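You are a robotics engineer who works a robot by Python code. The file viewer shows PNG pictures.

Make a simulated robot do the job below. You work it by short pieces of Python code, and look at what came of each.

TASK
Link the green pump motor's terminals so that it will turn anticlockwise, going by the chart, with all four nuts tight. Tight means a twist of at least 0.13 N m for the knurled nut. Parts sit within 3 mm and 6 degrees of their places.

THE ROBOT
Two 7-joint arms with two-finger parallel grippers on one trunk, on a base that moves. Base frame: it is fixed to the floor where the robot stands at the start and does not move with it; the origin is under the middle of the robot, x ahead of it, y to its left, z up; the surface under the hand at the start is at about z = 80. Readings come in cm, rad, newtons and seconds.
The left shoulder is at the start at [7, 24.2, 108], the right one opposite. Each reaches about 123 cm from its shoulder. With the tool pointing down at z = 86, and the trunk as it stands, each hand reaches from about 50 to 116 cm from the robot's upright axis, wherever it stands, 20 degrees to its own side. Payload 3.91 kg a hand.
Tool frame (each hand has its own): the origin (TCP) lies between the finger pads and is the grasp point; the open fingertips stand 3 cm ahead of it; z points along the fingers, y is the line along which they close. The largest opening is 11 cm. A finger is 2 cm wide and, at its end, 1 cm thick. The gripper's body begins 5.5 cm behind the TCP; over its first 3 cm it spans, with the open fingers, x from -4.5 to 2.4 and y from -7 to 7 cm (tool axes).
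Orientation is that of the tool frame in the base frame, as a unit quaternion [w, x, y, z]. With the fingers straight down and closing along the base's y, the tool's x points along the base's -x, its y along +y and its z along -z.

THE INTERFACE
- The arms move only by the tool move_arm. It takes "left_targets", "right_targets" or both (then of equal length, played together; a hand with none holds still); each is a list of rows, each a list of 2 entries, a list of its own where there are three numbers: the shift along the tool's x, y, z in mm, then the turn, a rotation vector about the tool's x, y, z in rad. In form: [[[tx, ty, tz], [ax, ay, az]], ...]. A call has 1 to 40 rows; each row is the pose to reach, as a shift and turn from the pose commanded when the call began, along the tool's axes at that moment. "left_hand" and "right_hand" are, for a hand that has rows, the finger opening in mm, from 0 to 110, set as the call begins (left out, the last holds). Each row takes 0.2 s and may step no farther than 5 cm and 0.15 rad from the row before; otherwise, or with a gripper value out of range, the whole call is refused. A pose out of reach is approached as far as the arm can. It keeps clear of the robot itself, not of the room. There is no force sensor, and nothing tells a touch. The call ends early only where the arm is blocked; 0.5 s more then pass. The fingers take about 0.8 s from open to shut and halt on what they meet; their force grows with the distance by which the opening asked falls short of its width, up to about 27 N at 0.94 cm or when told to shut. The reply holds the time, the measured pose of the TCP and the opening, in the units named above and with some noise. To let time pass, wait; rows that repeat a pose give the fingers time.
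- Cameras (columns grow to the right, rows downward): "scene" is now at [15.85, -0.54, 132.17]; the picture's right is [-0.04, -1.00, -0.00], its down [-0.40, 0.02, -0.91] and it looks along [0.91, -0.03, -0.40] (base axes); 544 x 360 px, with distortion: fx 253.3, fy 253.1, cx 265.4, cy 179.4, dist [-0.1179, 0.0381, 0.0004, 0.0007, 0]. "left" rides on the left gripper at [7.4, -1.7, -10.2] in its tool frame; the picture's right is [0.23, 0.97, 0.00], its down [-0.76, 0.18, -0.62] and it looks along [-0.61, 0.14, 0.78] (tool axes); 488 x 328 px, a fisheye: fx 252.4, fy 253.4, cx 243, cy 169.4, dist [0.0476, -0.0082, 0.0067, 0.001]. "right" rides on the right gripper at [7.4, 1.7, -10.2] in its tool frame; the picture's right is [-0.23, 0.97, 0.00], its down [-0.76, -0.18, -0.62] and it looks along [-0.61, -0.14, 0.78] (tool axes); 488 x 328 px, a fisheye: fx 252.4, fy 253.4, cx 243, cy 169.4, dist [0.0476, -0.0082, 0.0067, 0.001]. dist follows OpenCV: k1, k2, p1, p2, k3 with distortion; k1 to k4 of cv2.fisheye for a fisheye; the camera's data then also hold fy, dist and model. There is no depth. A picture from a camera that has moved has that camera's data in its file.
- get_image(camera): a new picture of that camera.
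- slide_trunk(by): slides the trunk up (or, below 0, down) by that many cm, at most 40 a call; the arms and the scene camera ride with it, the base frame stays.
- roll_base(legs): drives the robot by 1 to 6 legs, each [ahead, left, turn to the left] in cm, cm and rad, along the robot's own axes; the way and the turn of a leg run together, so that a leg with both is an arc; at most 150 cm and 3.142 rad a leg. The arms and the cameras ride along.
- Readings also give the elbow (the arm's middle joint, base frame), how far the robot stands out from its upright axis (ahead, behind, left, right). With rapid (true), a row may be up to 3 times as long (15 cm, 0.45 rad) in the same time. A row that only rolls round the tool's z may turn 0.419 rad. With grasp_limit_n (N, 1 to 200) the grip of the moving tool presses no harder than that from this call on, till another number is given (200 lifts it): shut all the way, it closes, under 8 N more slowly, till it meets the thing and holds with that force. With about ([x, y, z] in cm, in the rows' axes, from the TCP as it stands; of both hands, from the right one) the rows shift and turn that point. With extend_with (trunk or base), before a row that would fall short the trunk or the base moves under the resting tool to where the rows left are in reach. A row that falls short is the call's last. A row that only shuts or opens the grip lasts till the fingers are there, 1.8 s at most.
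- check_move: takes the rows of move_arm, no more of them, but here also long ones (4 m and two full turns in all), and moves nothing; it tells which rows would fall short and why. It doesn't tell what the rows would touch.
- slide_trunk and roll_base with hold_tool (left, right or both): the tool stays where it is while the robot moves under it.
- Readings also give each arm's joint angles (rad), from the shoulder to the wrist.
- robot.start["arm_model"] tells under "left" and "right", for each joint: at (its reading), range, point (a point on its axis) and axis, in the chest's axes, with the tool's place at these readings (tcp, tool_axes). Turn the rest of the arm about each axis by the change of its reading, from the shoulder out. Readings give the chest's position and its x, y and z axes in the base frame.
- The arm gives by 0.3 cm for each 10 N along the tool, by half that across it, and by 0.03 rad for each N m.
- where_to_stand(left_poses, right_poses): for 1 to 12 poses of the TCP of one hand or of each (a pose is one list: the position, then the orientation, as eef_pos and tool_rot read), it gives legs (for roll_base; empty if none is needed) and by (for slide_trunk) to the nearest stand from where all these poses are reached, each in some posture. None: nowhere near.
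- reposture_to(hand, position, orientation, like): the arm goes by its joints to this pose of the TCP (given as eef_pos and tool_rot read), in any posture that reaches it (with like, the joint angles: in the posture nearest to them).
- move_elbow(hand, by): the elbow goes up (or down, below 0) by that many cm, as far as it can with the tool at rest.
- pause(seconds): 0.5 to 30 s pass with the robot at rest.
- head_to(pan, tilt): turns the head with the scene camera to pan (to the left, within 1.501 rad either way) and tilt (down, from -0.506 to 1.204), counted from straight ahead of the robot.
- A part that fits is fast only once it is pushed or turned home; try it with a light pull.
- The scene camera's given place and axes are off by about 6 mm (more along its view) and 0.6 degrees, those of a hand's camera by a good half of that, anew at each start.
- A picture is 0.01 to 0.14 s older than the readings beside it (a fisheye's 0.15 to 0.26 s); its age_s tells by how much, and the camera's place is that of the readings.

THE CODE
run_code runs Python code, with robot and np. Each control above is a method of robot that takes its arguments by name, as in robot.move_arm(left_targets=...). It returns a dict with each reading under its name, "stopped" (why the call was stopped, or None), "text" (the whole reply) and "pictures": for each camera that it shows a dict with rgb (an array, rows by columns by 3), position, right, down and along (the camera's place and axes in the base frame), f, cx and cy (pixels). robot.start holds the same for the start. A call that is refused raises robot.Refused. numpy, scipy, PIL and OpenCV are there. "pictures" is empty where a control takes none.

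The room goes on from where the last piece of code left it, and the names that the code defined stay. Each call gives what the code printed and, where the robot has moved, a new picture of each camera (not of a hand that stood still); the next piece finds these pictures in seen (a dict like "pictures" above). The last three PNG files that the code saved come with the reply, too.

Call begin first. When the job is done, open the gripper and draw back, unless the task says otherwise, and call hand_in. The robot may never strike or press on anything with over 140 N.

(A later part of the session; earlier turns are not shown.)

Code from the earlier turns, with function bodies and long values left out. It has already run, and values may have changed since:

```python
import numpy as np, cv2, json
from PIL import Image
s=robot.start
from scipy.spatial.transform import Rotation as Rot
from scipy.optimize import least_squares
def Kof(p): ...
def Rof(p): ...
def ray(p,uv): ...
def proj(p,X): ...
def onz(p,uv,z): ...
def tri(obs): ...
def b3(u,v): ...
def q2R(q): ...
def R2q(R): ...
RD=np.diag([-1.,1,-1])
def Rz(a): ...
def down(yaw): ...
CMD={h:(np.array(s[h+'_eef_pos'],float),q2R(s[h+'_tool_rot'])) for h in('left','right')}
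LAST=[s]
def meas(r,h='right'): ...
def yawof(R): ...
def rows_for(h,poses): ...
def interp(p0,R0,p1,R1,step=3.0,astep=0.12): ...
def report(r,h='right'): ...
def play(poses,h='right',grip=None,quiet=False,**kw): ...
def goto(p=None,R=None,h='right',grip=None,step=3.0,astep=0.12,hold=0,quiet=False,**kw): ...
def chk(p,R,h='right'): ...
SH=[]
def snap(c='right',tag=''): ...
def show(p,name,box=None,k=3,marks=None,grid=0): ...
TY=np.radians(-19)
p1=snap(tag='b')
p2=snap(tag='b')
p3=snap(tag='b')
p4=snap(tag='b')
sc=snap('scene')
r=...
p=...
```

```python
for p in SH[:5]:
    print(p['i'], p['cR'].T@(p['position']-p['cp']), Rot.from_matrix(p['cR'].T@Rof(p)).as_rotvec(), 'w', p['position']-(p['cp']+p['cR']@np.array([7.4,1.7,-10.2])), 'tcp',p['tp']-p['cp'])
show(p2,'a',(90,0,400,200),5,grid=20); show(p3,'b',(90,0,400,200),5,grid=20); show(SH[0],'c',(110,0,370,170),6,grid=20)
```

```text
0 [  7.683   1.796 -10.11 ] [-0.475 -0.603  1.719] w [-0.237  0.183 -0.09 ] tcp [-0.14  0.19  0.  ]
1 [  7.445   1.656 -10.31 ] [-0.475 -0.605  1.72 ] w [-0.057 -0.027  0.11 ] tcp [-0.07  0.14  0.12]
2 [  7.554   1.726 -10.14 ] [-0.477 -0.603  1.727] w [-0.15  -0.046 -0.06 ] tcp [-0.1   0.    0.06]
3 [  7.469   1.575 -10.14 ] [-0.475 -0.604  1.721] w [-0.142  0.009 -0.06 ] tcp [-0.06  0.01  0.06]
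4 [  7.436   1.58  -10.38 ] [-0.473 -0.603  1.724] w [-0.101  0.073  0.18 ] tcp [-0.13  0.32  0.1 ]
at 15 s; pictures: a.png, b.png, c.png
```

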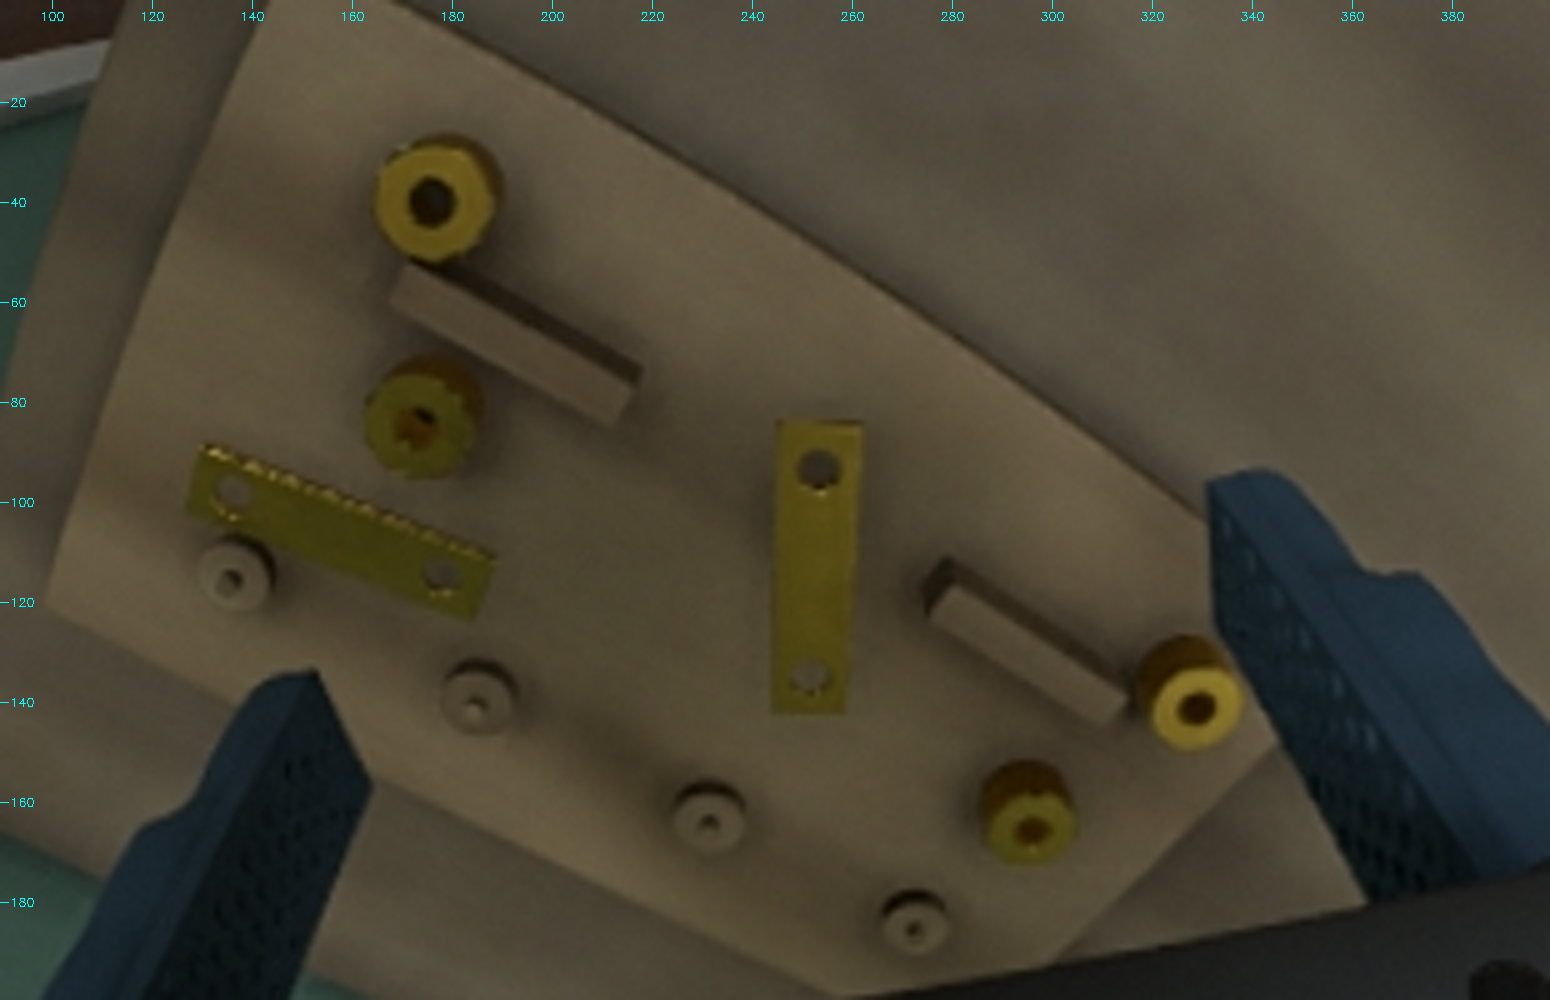

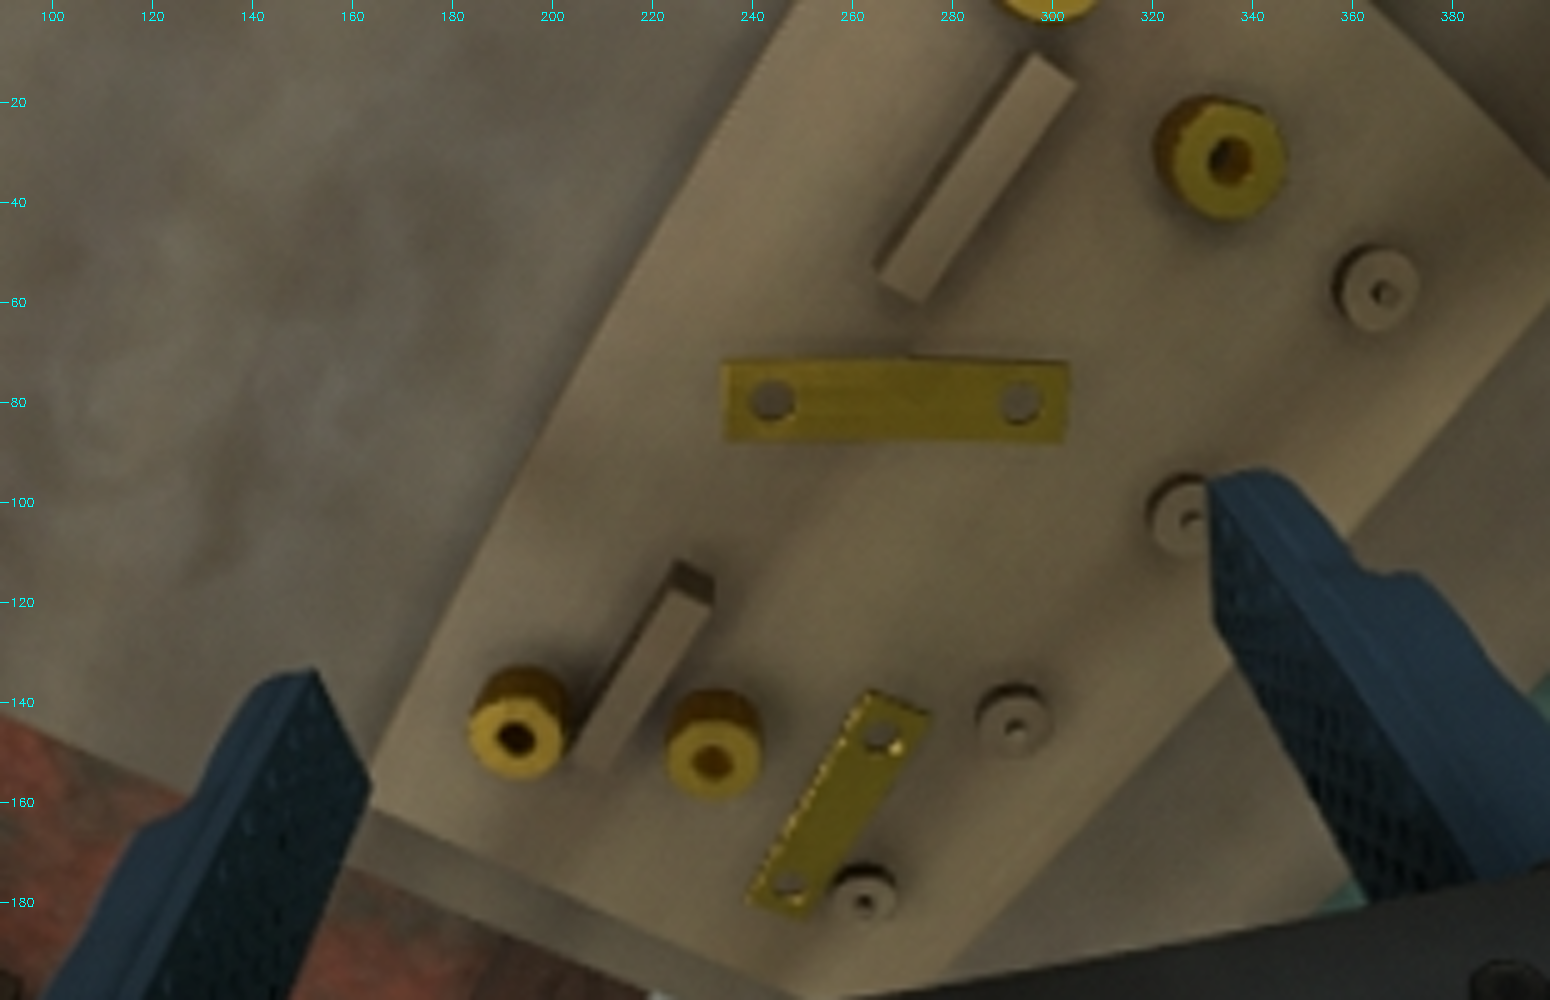

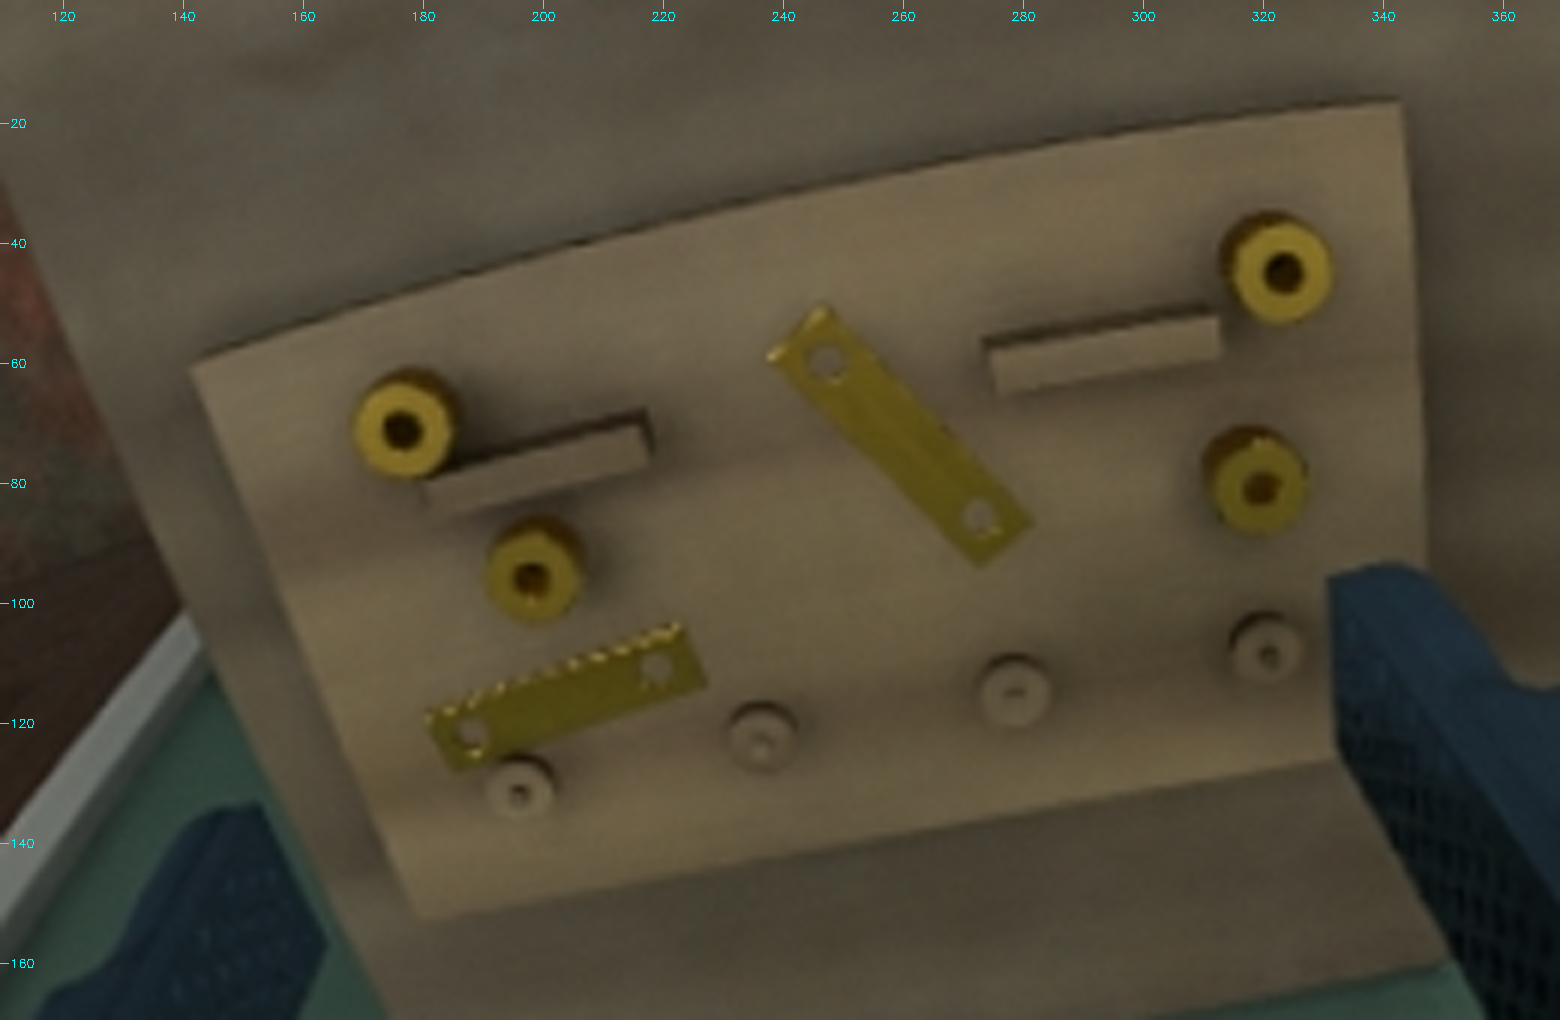

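```python
def zz(u,v,x0=90,y0=0,k=5): return np.array([(u+.5)/k-.5+x0,(v+.5)/k-.5+y0])
OB={1:dict(nA=(1301,334),nC=(354,498),nD=(498,650),L1a=(806,424),L1b=(966,581),L2a=(443,790),L2b=(629,731)),
2:dict(nC=(431,201),nD=(416,427),nA=(1196,707),nB=(1032,830),L1a=(819,469),L1b=(809,677),L2a=(232,494),L2b=(442,575)),
3:dict(nB=(1231,160),nC=(517,737),nD=(713,762),L1a=(772,400),L1b=(1020,402),L2a=(790,883),L2b=(880,736)),
4:dict(nC=(781,816),nD=(946,721),L1a=(734,412),L1b=(919,241),L2a=(1118,769),L2b=(1077,594))}
OB={i:{n:zz(*uv) for n,uv in d.items()} for i,d in OB.items()}
OB[0]={n:zz(*uv,110,0,6) for n,uv in dict(nA=(1283,272),nB=(1262,487),nC=(402,429),nD=(531,578),L1a=(826,360),L1b=(980,516),L2a=(471,735),L2b=(656,667)).items()}
RC0=Rot.from_rotvec([-0.4765,-0.6032,1.722]).as_matrix(); TC0=np.array([7.4,1.7,-10.2])
def camat(p,tp,tR,tc,Rc):
    q=dict(p); R=tR@Rc; q['position']=tp+tR@tc; q['right'],q['down'],q['along']=R.T; return q
def toolpose(p,src):
    if src=='tcp': return p['tp'],p['tR']
    if src=='cmd': return p['cp'],p['cR']
    if src=='cam':
        R=Rof(p)@RC0.T; return p['position']-R@TC0,R
def BA(OB,src,sp=None,sr=0.002,verbose=True):
    names=sorted({n for d in OB.values() for n in d}); ids=sorted(OB)
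    X0=np.array([tri([(SH[i],OB[i][n]) for i in ids if n in OB[i]])[0] for n in names])
    def f(x,full=False):
        tc=TC0+x[:3]; Rc=Rot.from_rotvec(x[3:6]).as_matrix()@RC0
        X=x[6:6+3*len(names)].reshape(-1,3); D=x[6+3*len(names):].reshape(-1,6); res=[]
        for k,i in enumerate(ids):
            tp,tR=toolpose(SH[i],src)
            if sp: tp=tp+D[k,:3]; tR=Rot.from_rotvec(D[k,3:]).as_matrix()@tR
            q=camat(SH[i],tp,tR,tc,Rc)
            ns=list(OB[i]); res.append((np.atleast_2d(proj(q,X[[names.index(n) for n in ns]]))-np.array([OB[i][n] for n in ns])).ravel()/0.25)
        res=np.concatenate(res)
        if full: return res*0.25,tc,Rc,dict(zip(names,X)),D
        return np.r_[res,x[:3]/0.4,x[3:6]/0.007,(D/np.array([sp]*3+[sr]*3)).ravel() if sp else []]
    x0=np.r_[np.zeros(6),X0.ravel(),np.zeros(6*len(ids) if sp else 0)]
    o=least_squares(f,x0); res,tc,Rc,X,D=f(o.x,True)
    sd=np.sqrt(np.diag(np.linalg.inv(o.jac.T@o.jac)))
    print(src,sp,'rms px %.3f'%res.std(),'cost %.1f'%o.cost,'tc',tc,'rot',o.x[3:6],'sd',sd[:6])
    if verbose:
        for n in X: print('  ',n,X[n])
        if sp: print(D)
    return tc,Rc,X,D
for src in('tcp','cmd','cam'): BA(OB,src,verbose=False)
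for src in('tcp','cmd','cam'): o=BA(OB,src,0.07)
```

```text
tcp None rms px 0.467 cost 127.9 tc [  7.369   1.964 -10.775] rot [ 0.006 -0.004 -0.005] sd [0.074 0.066 0.396 0.001 0.002 0.007]
cmd None rms px 0.448 cost 115.6 tc [  7.43    1.847 -10.2  ] rot [-0.001  0.002  0.001] sd [0.076 0.067 0.4   0.001 0.002 0.007]
cam None rms px 0.521 cost 160.0 tc [  7.34    2.083 -10.687] rot [ 0.014 -0.008 -0.001] sd [0.073 0.064 0.395 0.001 0.002 0.007]
tcp 0.07 rms px 0.120 cost 11.4 tc [  7.257   1.824 -10.21 ] rot [-0.002 -0.001 -0.001] sd [0.123 0.099 0.4   0.004 0.004 0.007]
   L1a [ 70.425 -31.942  80.487]
   L1b [ 74.375 -31.06   80.432]
   L2a [ 72.963 -41.853  80.403]
   L2b [ 73.805 -37.891  80.451]
   nA [ 72.661 -24.268  81.419]
   nB [ 76.052 -26.255  81.418]
   nC [ 67.147 -38.648  81.438]
   nD [ 70.74  -38.428  81.442]
[[-0.006 -0.051  0.005 -0.     0.    -0.   ]
 [ 0.028 -0.02  -0.008  0.     0.    -0.001]
 [ 0.01   0.023  0.003  0.    -0.     0.   ]
 [-0.04   0.122  0.014 -0.    -0.     0.   ]
 [ 0.007 -0.075 -0.014 -0.    -0.     0.   ]]
cmd 0.07 rms px 0.123 cost 11.9 tc [  7.391   1.762 -10.198] rot [-0.003 -0.001 -0.   ] sd [0.124 0.099 0.4   0.004 0.004 0.007]
   L1a [ 70.477 -32.069  80.202]
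   L1b [ 74.459 -31.176  80.168]
   L2a [ 73.039 -42.076  80.112]
   L2b [ 73.888 -38.074  80.167]
   nA [ 72.739 -24.319  81.152]
   nB [ 76.169 -26.318  81.14 ]
   nC [ 67.165 -38.845  81.142]
   nD [ 70.793 -38.622  81.155]
[[-0.037  0.013  0.     0.     0.001  0.002]
 [ 0.072  0.017  0.031 -0.    -0.     0.001]
 [-0.031 -0.03  -0.013  0.001  0.    -0.002]
 [ 0.026 -0.026  0.016 -0.001 -0.001  0.   ]
 [-0.029  0.027 -0.035  0.001 -0.    -0.001]]
cam 0.07 rms px 0.127 cost 14.4 tc [  7.215   1.814 -10.197] rot [ 0.    -0.    -0.001] sd [0.123 0.098 0.4   0.004 0.004 0.007]
   L1a [ 70.356 -32.06   80.519]
   L1b [ 74.291 -31.182  80.443]
   L2a [ 72.887 -41.917  80.439]
   L2b [ 73.724 -37.978  80.479]
   nA [ 72.592 -24.419  81.403]
   nB [ 75.966 -26.394  81.405]
   nC [ 67.098 -38.723  81.49 ]
   nD [ 70.673 -38.51   81.476]
[[ 0.033 -0.102  0.005 -0.001 -0.    -0.   ]
 [-0.026  0.087 -0.064  0.001  0.001  0.   ]
 [-0.011 -0.     0.042 -0.     0.     0.001]
 [ 0.026  0.018  0.094 -0.001 -0.001 -0.   ]
 [-0.022 -0.002 -0.076  0.001 -0.    -0.   ]]
at 15 s; pictures: none, as the robot has not moved
```

```python
goto([60,32,120],h='left')
goto([70.5,-33,112],down(TY))
chk([81,1,110],down(TY))
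r=goto([81,1,110],down(TY),hold=3); p=snap(tag='m'); show(p,'a',(120,0,400,200),5,grid=20); print(p['i'])
```

```text
t=17.6 pos [ 59.71  32.16 120.07] err(mm) [-2.9  1.6  0.7] rot err [ 0.    -0.     0.002] yaw 0.002 gap 11.0 j [2.014, 1.084, -1.44, 2.033, -1.136, 1.929, -2.098] elb [32.73, 70.35, 120.55] 
t=21.5 pos [ 70.12 -32.79 111.95] err(mm) [-3.8  2.1 -0.5] rot err [-0.002 -0.002 -0.002] yaw -0.334 gap 11.0 j [-0.642, 2.251, 0.822, 1.892, -1.058, 1.452, -2.053] elb [30.81, -64.54, 135.74] 
right hand would fall short: row 1 (row 1: joint 1, 2 at its end (1 is at the shoulder); short by 10.2 cm and 0.0 rad; another posture of the arm reaches the last pose; with extend_with the robot looks for a place from which the rows are in reach)
t=24.5 pos [ 77.68  -8.87 110.36] err(mm) [-33.2 -98.7   3.6] rot err [-0.004  0.001 -0.002] yaw -0.334 gap 11.0 j [-1.145, 2.55, 1.41, 1.691, -1.22, 1.607, -1.731] elb [50.2, -51.3, 127.0] 
11
at 25 s; pictures: scene, right, left, a.png
```

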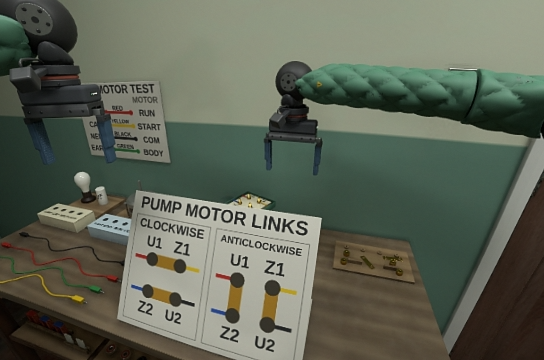

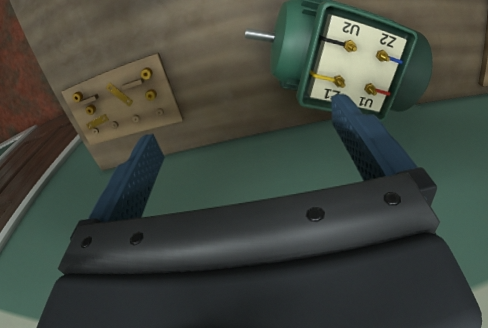

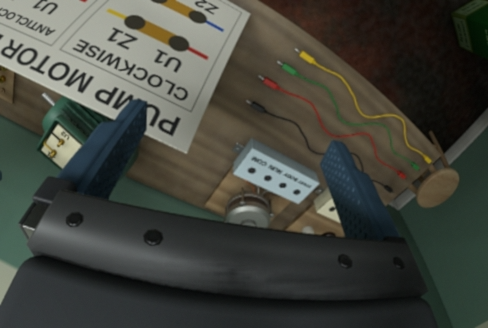

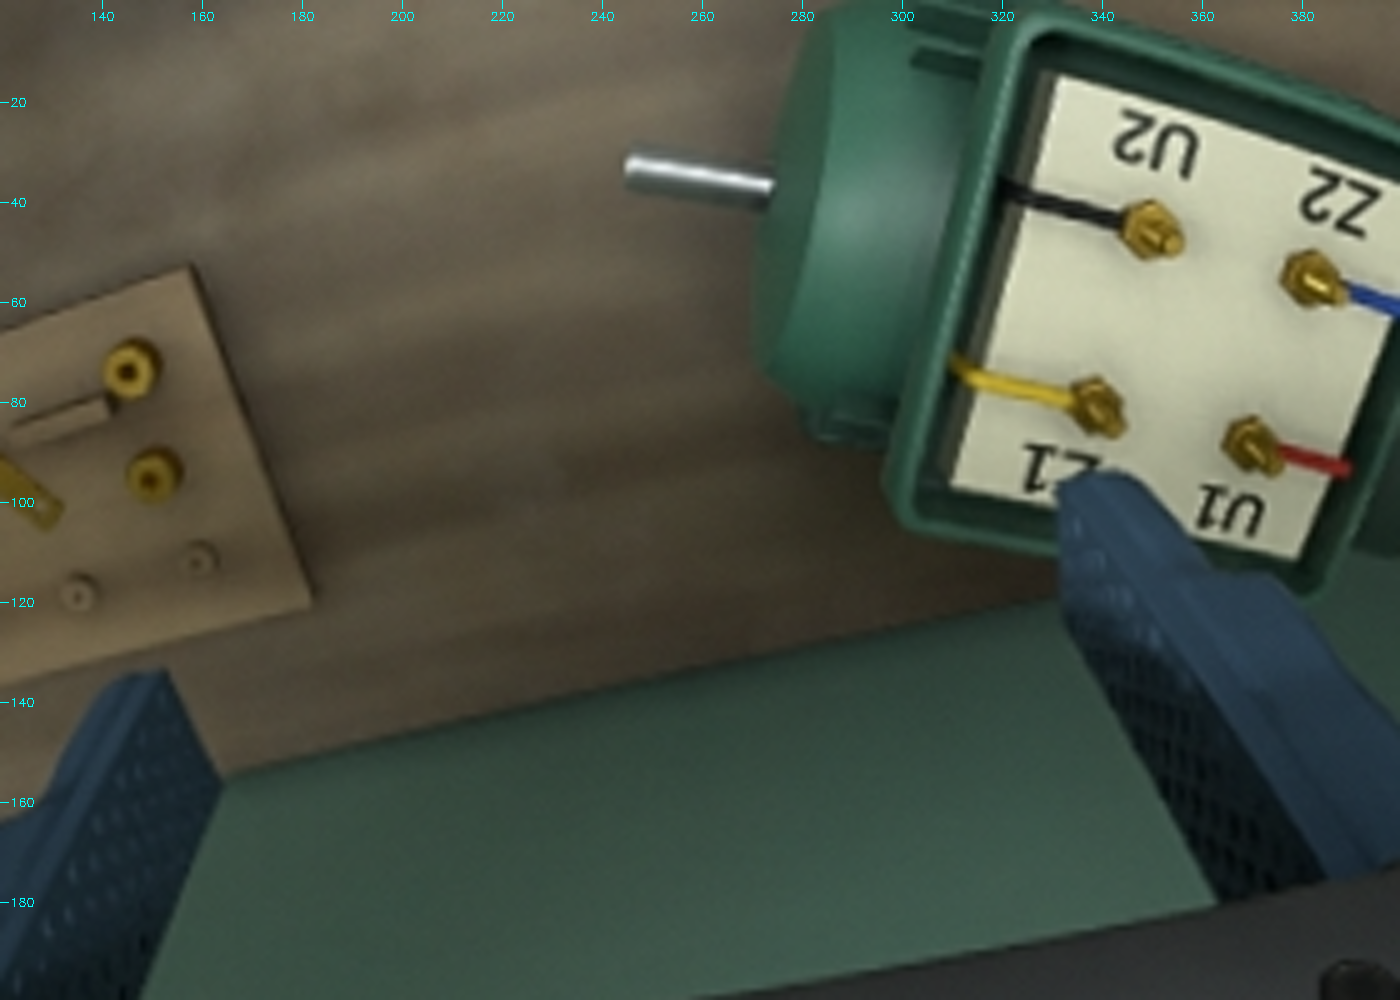

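```python
print(LAST[0]['text'])
AM=s['arm_model']
def fk(q,h='right',chest=None,axes=None):
    m=AM[h]; R=np.eye(3); t=np.zeros(3); pts=[]; axs=[]
    for i in range(7):
        a=np.array(m['axis'][i]); a/=np.linalg.norm(a); pt=np.array(m['point'][i])
        pts.append(R@pt+t); axs.append(R@a)
        Ri=Rot.from_rotvec(a*(q[i]-m['at'][i])).as_matrix()
        t=t+R@(pt-Ri@pt); R=R@Ri
    P=R@np.array(m['tcp'])+t; Rt=R@np.array(m['tool_axes']).T
    c=np.array(LAST[0]['chest position'] if chest is None else chest); A=np.array(LAST[0]['chest axes'] if axes is None else axes).T
    return c+A@P,A@Rt,np.array(pts)@A.T+c
print(fk(LAST[0]['right_joint angles']))
def ik(p,R,q0,h='right',chest=None,w=0.02):
    lo,hi=np.array(AM[h]['range']).T
    def f(q):
        P,Rt,_=fk(q,h,chest); return np.r_[(P-p),30*Rot.from_matrix(Rt@R.T).as_rotvec(),w*(q-q0)]
    o=least_squares(f,np.clip(q0,lo+.02,hi-.02),bounds=(lo+.01,hi-.01)); return o.x,np.linalg.norm(o.fun[:6])
lo,hi=np.array(AM['right']['range']).T
for dz in(0,15):
  ch=np.array(LAST[0]['chest position'])+[0,0,dz]
  for name,pp in(('motor',[83,2,98.5]),('board',[72,-35,83.5])):
    for q0 in ([1.644,.675,-1.098,2,-1.29,2.0,-1.7],[1.644,.675,1.098,2,1.29,2.0,0],[1.3,.8,-1.3,1.6,1.,1.4,0],[2.0,1.0,-1.5,1.6,-1.2,1.4,0],[2.3,.8,-2,1.6,-1.2,1.4,0],[1.6,.8,-1.5,1.6,-1.2,1.4,0],[1.,1.2,-.8,1.6,-1.2,1.4,0]):
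        q,e=ik(np.array(pp),down(-1),np.array(q0),chest=ch)
        if e<.2: print(dz,name,q,'margin',np.minimum(q-lo,hi-q)[:6].min().round(2),'elbow',fk(q,chest=ch)[2][3])
```

```text
time: 24.5
left_eef_pos: [59.72, 32.24, 120.17]
left_tool_rot: [-0.001, 0.0, 1.0, 0.001]
left_finger_gap: 11.0
left_joint angles: [2.016, 1.084, -1.438, 2.037, -1.134, 1.929, -2.094]
left_elbow: [32.93, 70.43, 120.57]
right_eef_pos: [77.68, -8.87, 110.36]
right_tool_rot: [0.0, 0.166, 0.986, -0.002]
right_finger_gap: 11.0
right_joint angles: [-1.145, 2.55, 1.41, 1.691, -1.22, 1.607, -1.731]
right_elbow: [50.2, -51.3, 127.0]
right hand out of reach, approached as far as the arm can: row 9 (row 9: joint 1, 2 at its end (1 is at the shoulder); short by 1.6 cm and 0.0 rad)
right joints allow a turn about the tool's z of: [4.712, -1.222]
trunk travel left (down, up): [-52.5, 41.5]
robot x, y, heading: [-0.41, -0.04, 0.001]
stands out: [83.4, 27.0, 79.1, 59.8]
chest position: [1.02, 0.14, 107.83]
chest axes: [[1.0, 0.0, -0.009], [0.0, 1.0, -0.0017], [0.009, 0.0017, 1.0]]
head pan, tilt: [-0.037, 0.408]
(array([ 76.936,  -8.81 , 110.992]), array([[-0.945,  0.327,  0.007],
       [ 0.327,  0.945, -0.003],
       [-0.008, -0.001, -1.   ]]), array([[  7.151, -15.29 , 107.951],
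       [  7.15 , -23.95 , 107.977],
       [ 19.42 , -32.986, 113.551],
       [ 50.152, -51.013, 126.861],
       [ 60.746, -38.635, 128.75 ],
       [ 76.8  ,  -8.749, 129.994],
       [ 76.835,  -8.769, 124.494]]))
0 motor [ 1.517  0.373 -1.311  1.515 -1.635  1.804 -1.014] margin 0.2 elbow [ 58.795 -40.332 106.17 ]
0 motor [ 2.004  0.329 -2.018  1.515 -1.131  1.318 -1.105] margin 0.55 elbow [ 55.269 -38.213 128.47 ]
0 motor [ 1.779  0.391 -1.688  1.515 -1.376  1.542 -1.031] margin 0.46 elbow [ 57.549 -41.106 118.195]
0 motor [ 1.927  0.359 -1.902  1.515 -1.222  1.396 -1.072] margin 0.61 elbow [ 56.2   -39.632 124.918]
0 motor [ 1.721  0.395 -1.605  1.515 -1.433  1.599 -1.022] margin 0.41 elbow [ 57.946 -41.3   115.564]
0 motor [ 1.503  0.37  -1.29   1.515 -1.65   1.819 -1.015] margin 0.19 elbow [ 58.82  -40.164 105.508]
0 board [ 1.262  1.059 -1.288  1.916 -1.706  1.629 -1.31 ] margin 0.38 elbow [ 35.673 -69.367 100.09 ]
0 board [ 1.634  1.068 -1.755  1.916 -1.585  1.436 -1.296] margin 0.57 elbow [ 36.413 -69.562 109.255]
0 board [ 1.699  1.06  -1.837  1.916 -1.563  1.401 -1.296] margin 0.6 elbow [ 36.584 -69.377 110.898]
0 board [ 1.978  0.99  -2.202  1.916 -1.451  1.229 -1.307] margin 0.36 elbow [ 37.573 -67.489 118.806]
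0 board [ 1.575  1.072 -1.681  1.916 -1.604  1.467 -1.296] margin 0.54 elbow [ 36.272 -69.67  107.803]
0 board [ 1.142  1.036 -1.134  1.916 -1.751  1.697 -1.321] margin 0.31 elbow [ 35.498 -68.799  96.866]
15 motor [ 1.355  0.384 -1.363  1.526 -1.777  1.682 -1.032] margin 0.33 elbow [ 57.616 -40.886 112.724]
15 motor [ 1.898  0.284 -2.154  1.526 -1.198  1.121 -1.079] margin 0.41 elbow [ 57.803 -36.101 137.993]
15 motor [ 1.651  0.383 -1.786  1.526 -1.487  1.387 -1.014] margin 0.62 elbow [ 58.568 -40.797 126.326]
15 motor [ 1.795  0.339 -1.996  1.526 -1.331  1.236 -1.04 ] margin 0.57 elbow [ 58.334 -38.695 133.057]
15 motor [ 1.597  0.392 -1.708  1.526 -1.541  1.442 -1.011] margin 0.57 elbow [ 58.53  -41.218 123.809]
15 motor [ 1.365  0.386 -1.378  1.526 -1.766  1.672 -1.03 ] margin 0.34 elbow [ 57.679 -40.971 113.184]
15 board [ 1.105  1.025 -1.364  1.843 -1.851  1.445 -1.331] margin 0.56 elbow [ 35.35  -68.323 109.776]
15 board [ 1.956 -0.391  2.533  1.842  1.342  0.73   2.973] margin 0.01 elbow [ 55.382  -5.22  139.152]
15 board [ 1.544  1.007 -1.933  1.843 -1.693  1.202 -1.281] margin 0.63 elbow [ 38.956 -67.797 120.915]
15 board [ 1.56   1.003 -1.955  1.843 -1.686  1.192 -1.279] margin 0.61 elbow [ 39.114 -67.702 121.362]
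15 board [ 1.806  0.915 -2.296  1.843 -1.568  1.014 -1.268] margin 0.27 elbow [ 41.931 -65.107 128.884]
15 board [ 1.453  1.022 -1.814  1.843 -1.727  1.256 -1.288] margin 0.67 elbow [ 38.132 -68.208 118.525]
15 board [ 1.018  1.012 -1.25   1.843 -1.885  1.494 -1.347] margin 0.51 elbow [ 34.677 -67.998 107.469]
at 25 s; pictures: none, as the robot has not moved
```

```python
CMD['right']=meas(LAST[0])
_play=play
def play(poses,h='right',grip=None,quiet=False,check=True,**kw):
    if check:
        t=robot.check_move(**{h+'_targets':rows_for(h,poses)})['text']
        if 'every row is in reach' not in t: raise RuntimeError(t)
    r=_play(poses,h,grip,quiet,**kw)
    if 'out of reach' in r['text']: print(r['text']); raise RuntimeError('short')
    return r
goto([72,-25,118],down(TY)); r=goto([56,-42,125],down(TY))
qa=np.array(r['right_joint angles'])
qb,e=ik(np.array([56,-42,125]),down(TY),np.array([2.1,1.3,-1.9,2.1,-1.2,1.6,-2.0])); print(qb,e)
for t in np.linspace(0,1,11):
    P,R,pts=fk(qa+(qb-qa)*t); print(P,R[:,2],pts[3])
```

```text
t=26.4 pos [ 72.05 -25.1  118.23] err(mm) [ 0.5 -1.   2.3] rot err [-0.    -0.002  0.002] yaw -0.330 gap 11.0 j [-0.831, 2.316, 1.162, 1.799, -1.073, 1.618, -1.925] elb [37.03, -61.85, 133.36] 
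t=29.4 pos [ 56.09 -42.41 125.2 ] err(mm) [ 0.9 -4.1  2. ] rot err [ 0.002 -0.002 -0.   ] yaw -0.332 gap 11.0 j [-0.576, 1.939, 1.161, 1.988, -1.044, 1.908, -2.007] elb [20.57, -73.76, 126.07] 
[ 2.364  1.215 -1.765  1.979 -1.081  1.959 -1.975] 6.1439184745513105e-06
[ 54.999 -42.125 125.821] [ 0.009 -0.002 -1.   ] [ 20.418 -73.376 126.287]
[ 52.249 -48.171 126.097] [ 0.026  0.017 -1.   ] [ 14.292 -75.052 125.173]
[ 49.823 -53.084 124.976] [ 0.038  0.07  -0.997] [  9.8   -76.437 122.077]
[ 48.411 -56.266 122.821] [ 0.047  0.141 -0.989] [  7.501 -77.461 117.894]
[ 48.387 -57.416 120.359] [ 0.047  0.214 -0.976] [  7.557 -78.071 113.657]
[ 49.648 -56.571 118.404] [ 0.037  0.27  -0.962] [  9.7   -78.243 110.371]
[ 51.683 -54.089 117.549] [ 0.017  0.294 -0.956] [ 13.279 -77.982 108.838]
[ 53.806 -50.591 118.   ] [-0.004  0.278 -0.961] [ 17.378 -77.32  109.526]
[ 55.428 -46.867 119.601] [-0.016  0.218 -0.976] [ 20.973 -76.314 112.493]
[ 56.205 -43.753 122.028] [-0.015  0.122 -0.992] [ 23.097 -75.035 117.382]
[ 56. -42. 125.] [-0. -0. -1.] [ 22.993 -73.562 123.485]
at 29 s; pictures: scene, right
```

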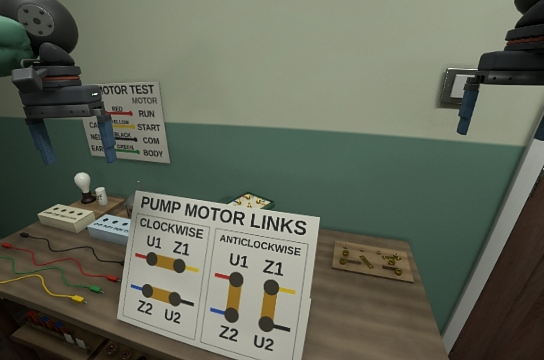

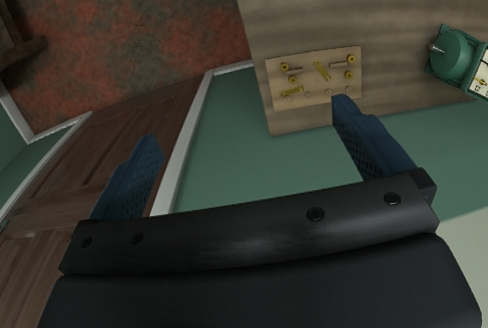

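```python
r=robot.reposture_to(hand='right',position=[56,-42,125],orientation=R2q(down(TY)),like=qb.tolist())
CMD['right']=(np.array([56,-42,125.]),down(TY)); LAST[0]=r; report(r); print(r['text'])
r=goto([72,-15,116],down(TY))
r=goto([81,1,110],down(TY),hold=3); p=snap(tag='m'); show(p,'a',(120,0,400,200),5,grid=20); print(p['i'])
```

```text
Traceback (most recent call last):
  File "code11", line 2, in <module>
    r=robot.reposture_to(hand='right',position=[56,-42,125],orientation=R2q(down(TY)),like=qb.tolist())
Refused: it found no way there; nothing moved
at 29 s; pictures: scene
```

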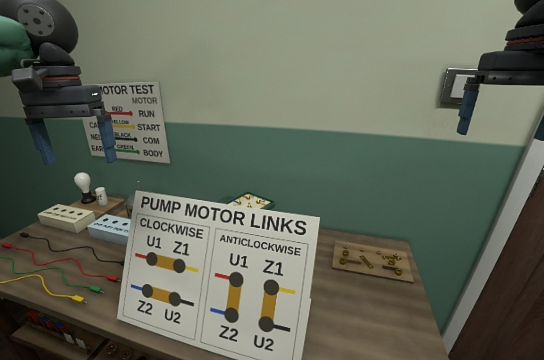

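```python
qa=np.array(LAST[0]['right_joint angles']); Pa=fk(qa)[0]
out=[]
for pp in ([56,-42,125],[56,-42,118],[52,-48,118],[48,-52,120],[60,-42,115],[62,-35,115]):
    for q0 in ([2.1,1.3,-1.9,2.1,-1.2,1.6,-2.0],[1.6,1.3,-1.2,2.,-1.3,2,-2.0],[2.4,1.3,-2.1,2.1,-1.2,1.6,-2.0]):
        qb,e=ik(np.array(pp),down(TY),np.array(q0))
        Ps=np.array([fk(qa+(qb-qa)*t)[0] for t in np.linspace(0,1,21)])
        print(pp,qb,round(e,2),'sink',round(min(Pa[2],pp[2])-Ps[:,2].min(),1),'dev',np.linalg.norm(Ps-np.linspace(Ps[0],Ps[-1],21),axis=1).max().round(1),'elb',fk(qb)[2][3])
```

```text
[56, -42, 125] [ 2.364  1.215 -1.765  1.979 -1.081  1.959 -1.975] 0.0 sink 7.5 dev 17.6 elb [ 22.993 -73.562 123.485]
[56, -42, 125] [ 2.249  1.22  -1.628  1.979 -1.098  1.997 -1.953] 0.0 sink 7.1 dev 17.8 elb [ 24.187 -73.653 121.808]
[56, -42, 125] [ 2.567  1.19  -2.012  1.979 -1.048  1.887 -2.018] 0.0 sink 8.2 dev 17.5 elb [ 20.785 -73.112 126.723]
[56, -42, 118] [ 2.298  1.271 -1.797  2.067 -1.151  1.879 -1.972] 0.0 sink 3.7 dev 16.5 elb [ 21.945 -74.74  120.422]
[56, -42, 118] [ 1.892  1.27  -1.328  2.067 -1.198  1.997 -1.919] 0.0 sink 3.0 dev 16.6 elb [ 25.075 -74.731 115.118]
[56, -42, 118] [ 2.512  1.246 -2.049  2.067 -1.121  1.811 -2.005] 0.0 sink 4.3 dev 16.4 elb [ 20.229 -74.352 123.571]
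[52, -48, 118] [ 2.313  1.4   -1.762  2.092 -1.173  1.971 -2.049] 0.0 sink 2.3 dev 14.8 elb [ 16.737 -76.833 116.222]
[52, -48, 118] [ 2.157  1.403 -1.59   2.092 -1.182  1.997 -2.037] 0.0 sink 2.0 dev 14.6 elb [ 17.464 -76.858 115.069]
[52, -48, 118] [ 2.549  1.386 -2.023  2.092 -1.157  1.928 -2.069] 0.0 sink 2.8 dev 15.1 elb [ 15.566 -76.703 118.152]
[48, -52, 120] [ 2.957  1.446 -2.367  2.095 -1.136  1.997 -2.129] 0.17 sink 3.3 dev 15.0 elb [ 11.176 -77.485 116.782]
[48, -52, 120] [ 2.957  1.446 -2.367  2.095 -1.136  1.997 -2.129] 0.17 sink 3.3 dev 15.0 elb [ 11.176 -77.485 116.782]
[48, -52, 120] [ 2.957  1.446 -2.367  2.095 -1.136  1.997 -2.129] 0.17 sink 3.3 dev 15.0 elb [ 11.176 -77.485 116.782]
[60, -42, 115] [ 2.247  1.236 -1.834  2.019 -1.206  1.816 -2.011] 0.0 sink 3.3 dev 17.2 elb [ 23.955 -74.055 120.591]
[60, -42, 115] [ 1.708  1.226 -1.198  2.019 -1.291  1.997 -1.947] 0.0 sink 2.4 dev 17.7 elb [ 28.006 -73.89  112.415]
[60, -42, 115] [ 2.45   1.208 -2.079  2.019 -1.168  1.741 -2.042] 0.0 sink 3.9 dev 17.0 elb [ 22.411 -73.553 124.096]
[62, -35, 115] [ 2.229  1.115 -1.838  2.016 -1.171  1.745 -1.912] 0.0 sink 4.1 dev 18.9 elb [ 28.835 -71.119 123.898]
[62, -35, 115] [ 1.687  1.099 -1.177  2.016 -1.289  1.99  -1.822] 0.0 sink 3.6 dev 20.3 elb [ 34.157 -70.768 112.743]
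[62, -35, 115] [ 2.411  1.081 -2.063  2.016 -1.124  1.658 -1.952] 0.0 sink 4.6 dev 18.4 elb [ 27.043 -70.34  128.03 ]
at 29 s; pictures: none, as the robot has not moved
```

```python
r=robot.reposture_to(hand='right',position=[52,-48,118],orientation=R2q(down(TY)),like=[2.313,1.4,-1.762,2.092,-1.173,1.971,-2.049])
CMD['right']=(np.array([52,-48,118.]),down(TY)); LAST[0]=r; report(r); print(r['text'])
r=goto([72,-25,116],down(TY))
```

```text
Traceback (most recent call last):
  File "code13", line 2, in <module>
    r=robot.reposture_to(hand='right',position=[52,-48,118],orientation=R2q(down(TY)),like=[2.313,1.4,-1.762,2.092,-1.173,1.971,-2.049])
Refused: it found no way there; nothing moved
at 29 s; pictures: scene
```

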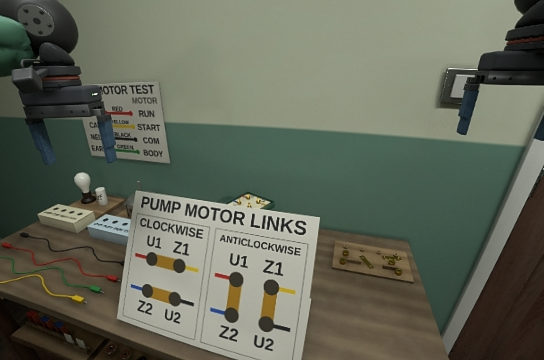

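```python
done=False
for pp in ([58,-46,110],[56,-48,106],[62,-44,108],[52,-52,106],[64,-40,104]):
    for q0 in ([2.0,1.3,-1.8,2.1,-1.2,1.6,-2.0],[1.7,1.3,-1.5,2.,-1.3,1.7,-2.0]):
        qb,e=ik(np.array(pp),down(TY),np.array(q0))
        try:
            r=robot.reposture_to(hand='right',position=pp,orientation=R2q(down(TY)),like=qb.tolist())
            CMD['right']=(np.array(pp,float),down(TY)); LAST[0]=r; report(r); print(r['text']); done=True; break
        except robot.Refused as ex: print(pp,qb,ex)
    if done: break
```

```text
t=39.6 pos [ 58.02 -45.91 109.97] err(mm) [ 0.2  0.9 -0.3] rot err [ 0.005  0.003 -0.004] yaw -0.336 gap 11.0 j [1.995, 1.367, -1.602, 2.093, -1.295, 1.854, -2.04] elb [20.51, -76.1, 114.37] 
time: 39.6
left_eef_pos: [59.74, 32.0, 120.12]
left_tool_rot: [-0.001, 0.0, 1.0, 0.002]
left_finger_gap: 11.0
left_joint angles: [1.997, 1.086, -1.429, 2.037, -1.145, 1.927, -2.096]
left_elbow: [32.89, 70.63, 120.78]
right_eef_pos: [58.02, -45.91, 109.97]
right_tool_rot: [-0.002, 0.167, 0.986, 0.002]
right_finger_gap: 11.0
right_joint angles: [1.995, 1.367, -1.602, 2.093, -1.295, 1.854, -2.04]
right_elbow: [20.51, -76.1, 114.37]
trunk travel left (down, up): [-52.5, 41.5]
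robot x, y, heading: [-0.41, -0.04, 0.001]
stands out: [66.0, 27.0, 78.9, 84.9]
chest position: [0.73, -0.07, 108.36]
chest axes: [[1.0, 0.0, -0.007], [0.0, 1.0, 0.0007], [0.007, -0.0007, 1.0]]
head pan, tilt: [-0.037, 0.408]
at 40 s; pictures: scene, right
```

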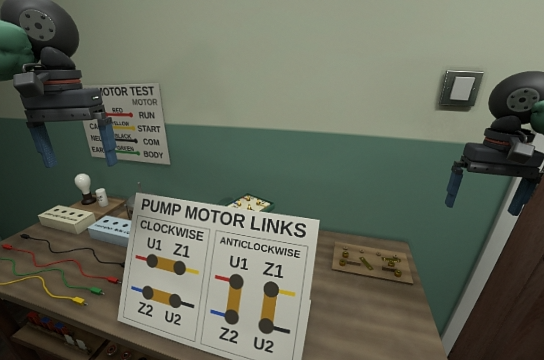

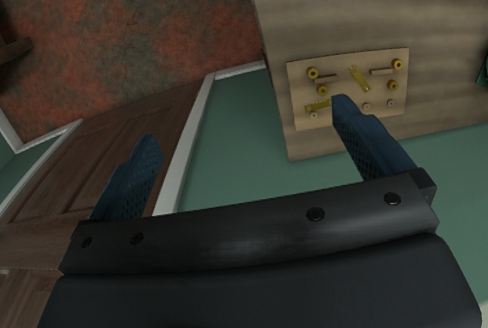

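```python
r=goto([72,-28,112],down(TY),hold=2)
r=goto([81,1,110],down(TY),hold=3); p=snap(tag='m'); show(p,'a',(120,0,400,200),5,grid=20); print(p['i'])
```

```text
t=42.7 pos [ 72.12 -28.14 111.8 ] err(mm) [ 1.2 -1.4 -2. ] rot err [ 0.002 -0.    -0.002] yaw -0.334 gap 11.0 j [1.948, 0.941, -1.613, 1.862, -1.285, 1.751, -1.862] elb [39.37, -65.52, 121.04] 
t=46.6 pos [ 81.2    0.92 110.08] err(mm) [ 2.  -0.8  0.8] rot err [ 0.002 -0.002 -0.002] yaw -0.334 gap 11.0 j [1.892, 0.419, -1.62, 1.541, -1.286, 1.655, -1.679] elb [55.55, -43.04, 124.6] 
12
at 47 s; pictures: scene, right, a.png
```

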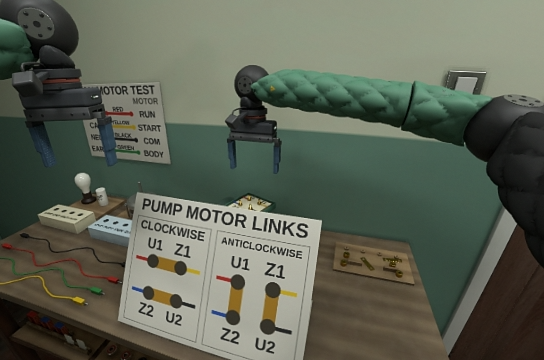

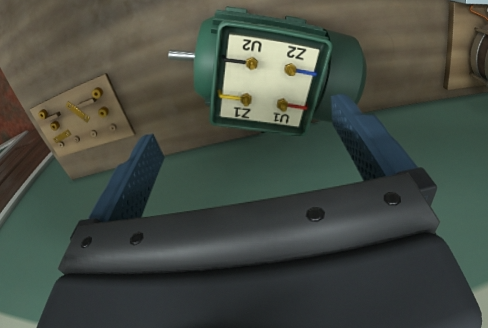

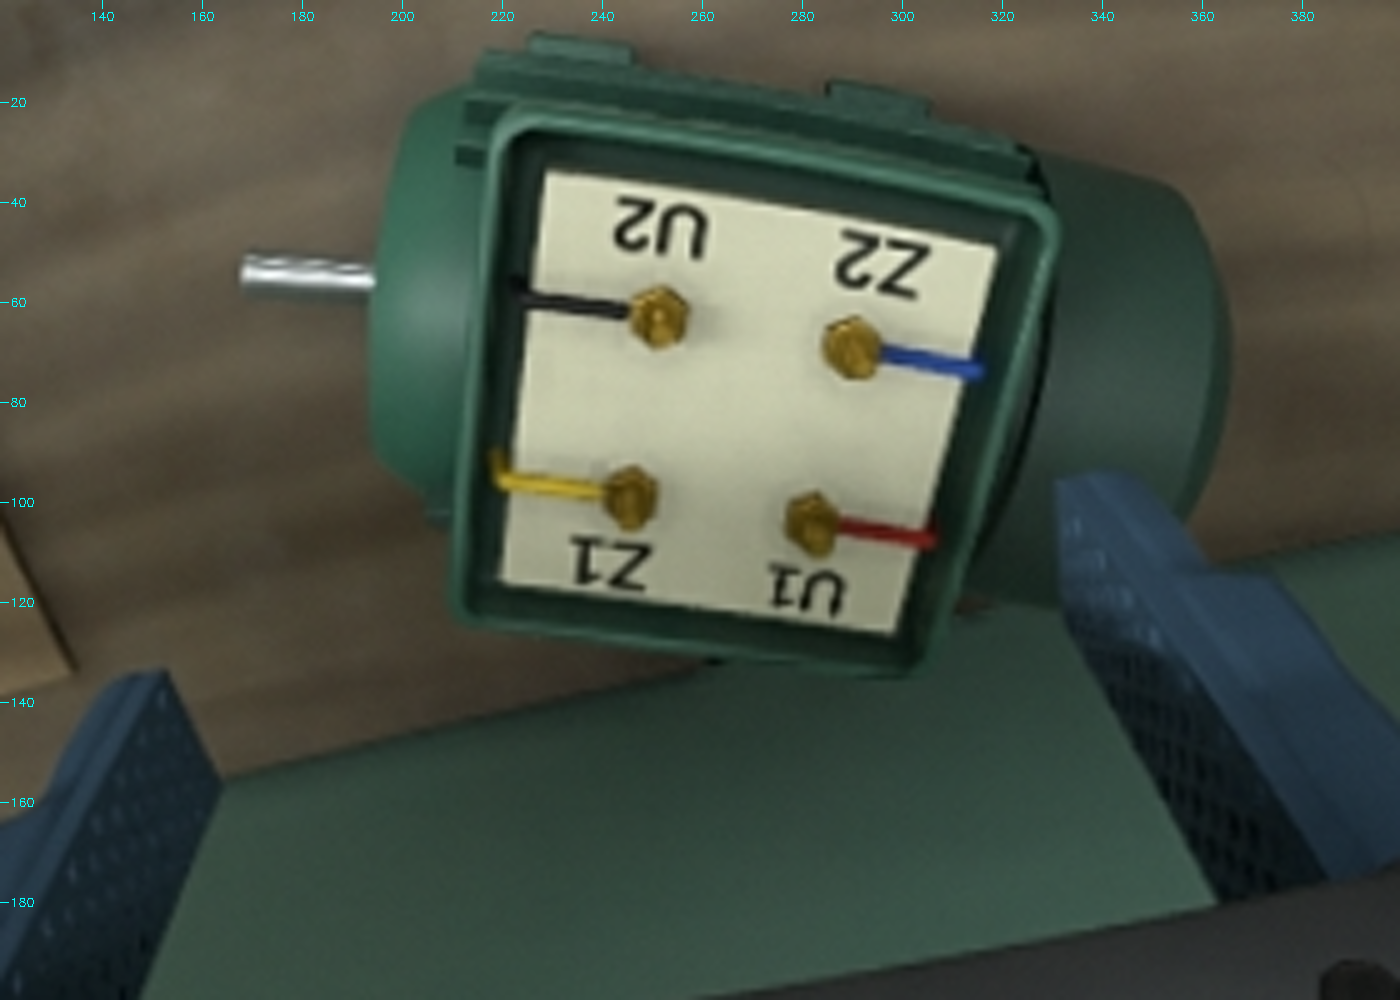

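```python
E=onz(p,[zz(222,775,120),zz(700,668,120),zz(1200,562,120)],80); print(E)
d=E[2]-E[0]; d/=np.linalg.norm(d); n=np.array([d[1],-d[0],0]); print(d,'wall dist from box centre',(E[0]-[83.2,2,80])@n, 'board', (E[0]-[73.5,-40,80])@n)
MY=np.radians(-41)
V=[]
for yaw,pp in [(MY,[82.5,2.5,103]),(MY+0.9,[82.5,2,103]),(MY-0.8,[83,2,103]),(MY-1.57,[83,2,103])]:
    r=goto(pp,down(yaw),hold=3); V.append(snap(tag='m'))
o=[show(v,None,(160,30,340,190),4,grid=20) for v in V]
Image.fromarray(np.vstack([np.hstack(o[:2]),np.hstack(o[2:])])).save('a.png'); print([v['i'] for v in V])
```

```text
[[ 90.075 -23.557  80.   ]
 [ 96.216  -5.077  80.   ]
 [101.896  13.246  80.   ]]
[0.306 0.952 0.   ] wall dist from box centre 14.361439003720442 board 10.752927906906008
t=48.2 pos [ 82.55   2.39 102.91] err(mm) [ 0.5 -1.1 -0.9] rot err [-0.003  0.003  0.004] yaw -0.711 gap 11.0 j [1.836, 0.389, -1.677, 1.529, -1.332, 1.576, -1.302] elb [56.66, -41.38, 121.51] 
t=50.5 pos [ 82.52   1.94 102.89] err(mm) [ 0.2 -0.6 -1.1] rot err [-0.004 -0.    -0.   ] yaw 0.184 gap 11.0 j [1.803, 0.4, -1.63, 1.536, -1.368, 1.606, -2.192] elb [56.96, -41.69, 119.93] 
t=54.2 pos [ 82.91   2.03 103.  ] err(mm) [-0.9  0.3  0. ] rot err [-0.001  0.001  0.001] yaw -1.514 gap 11.0 j [1.885, 0.387, -1.751, 1.524, -1.285, 1.525, -0.522] elb [56.2, -41.26, 123.9] 
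t=56.4 pos [ 82.99   1.95 102.96] err(mm) [-0.1 -0.5 -0.4] rot err [-0.001  0.002  0.004] yaw -2.281 gap 11.0 j [1.93, 0.379, -1.813, 1.522, -1.237, 1.484, 0.23] elb [55.75, -40.95, 125.65] 
[13, 14, 15, 16]
at 56 s; pictures: scene, right, a.png
```

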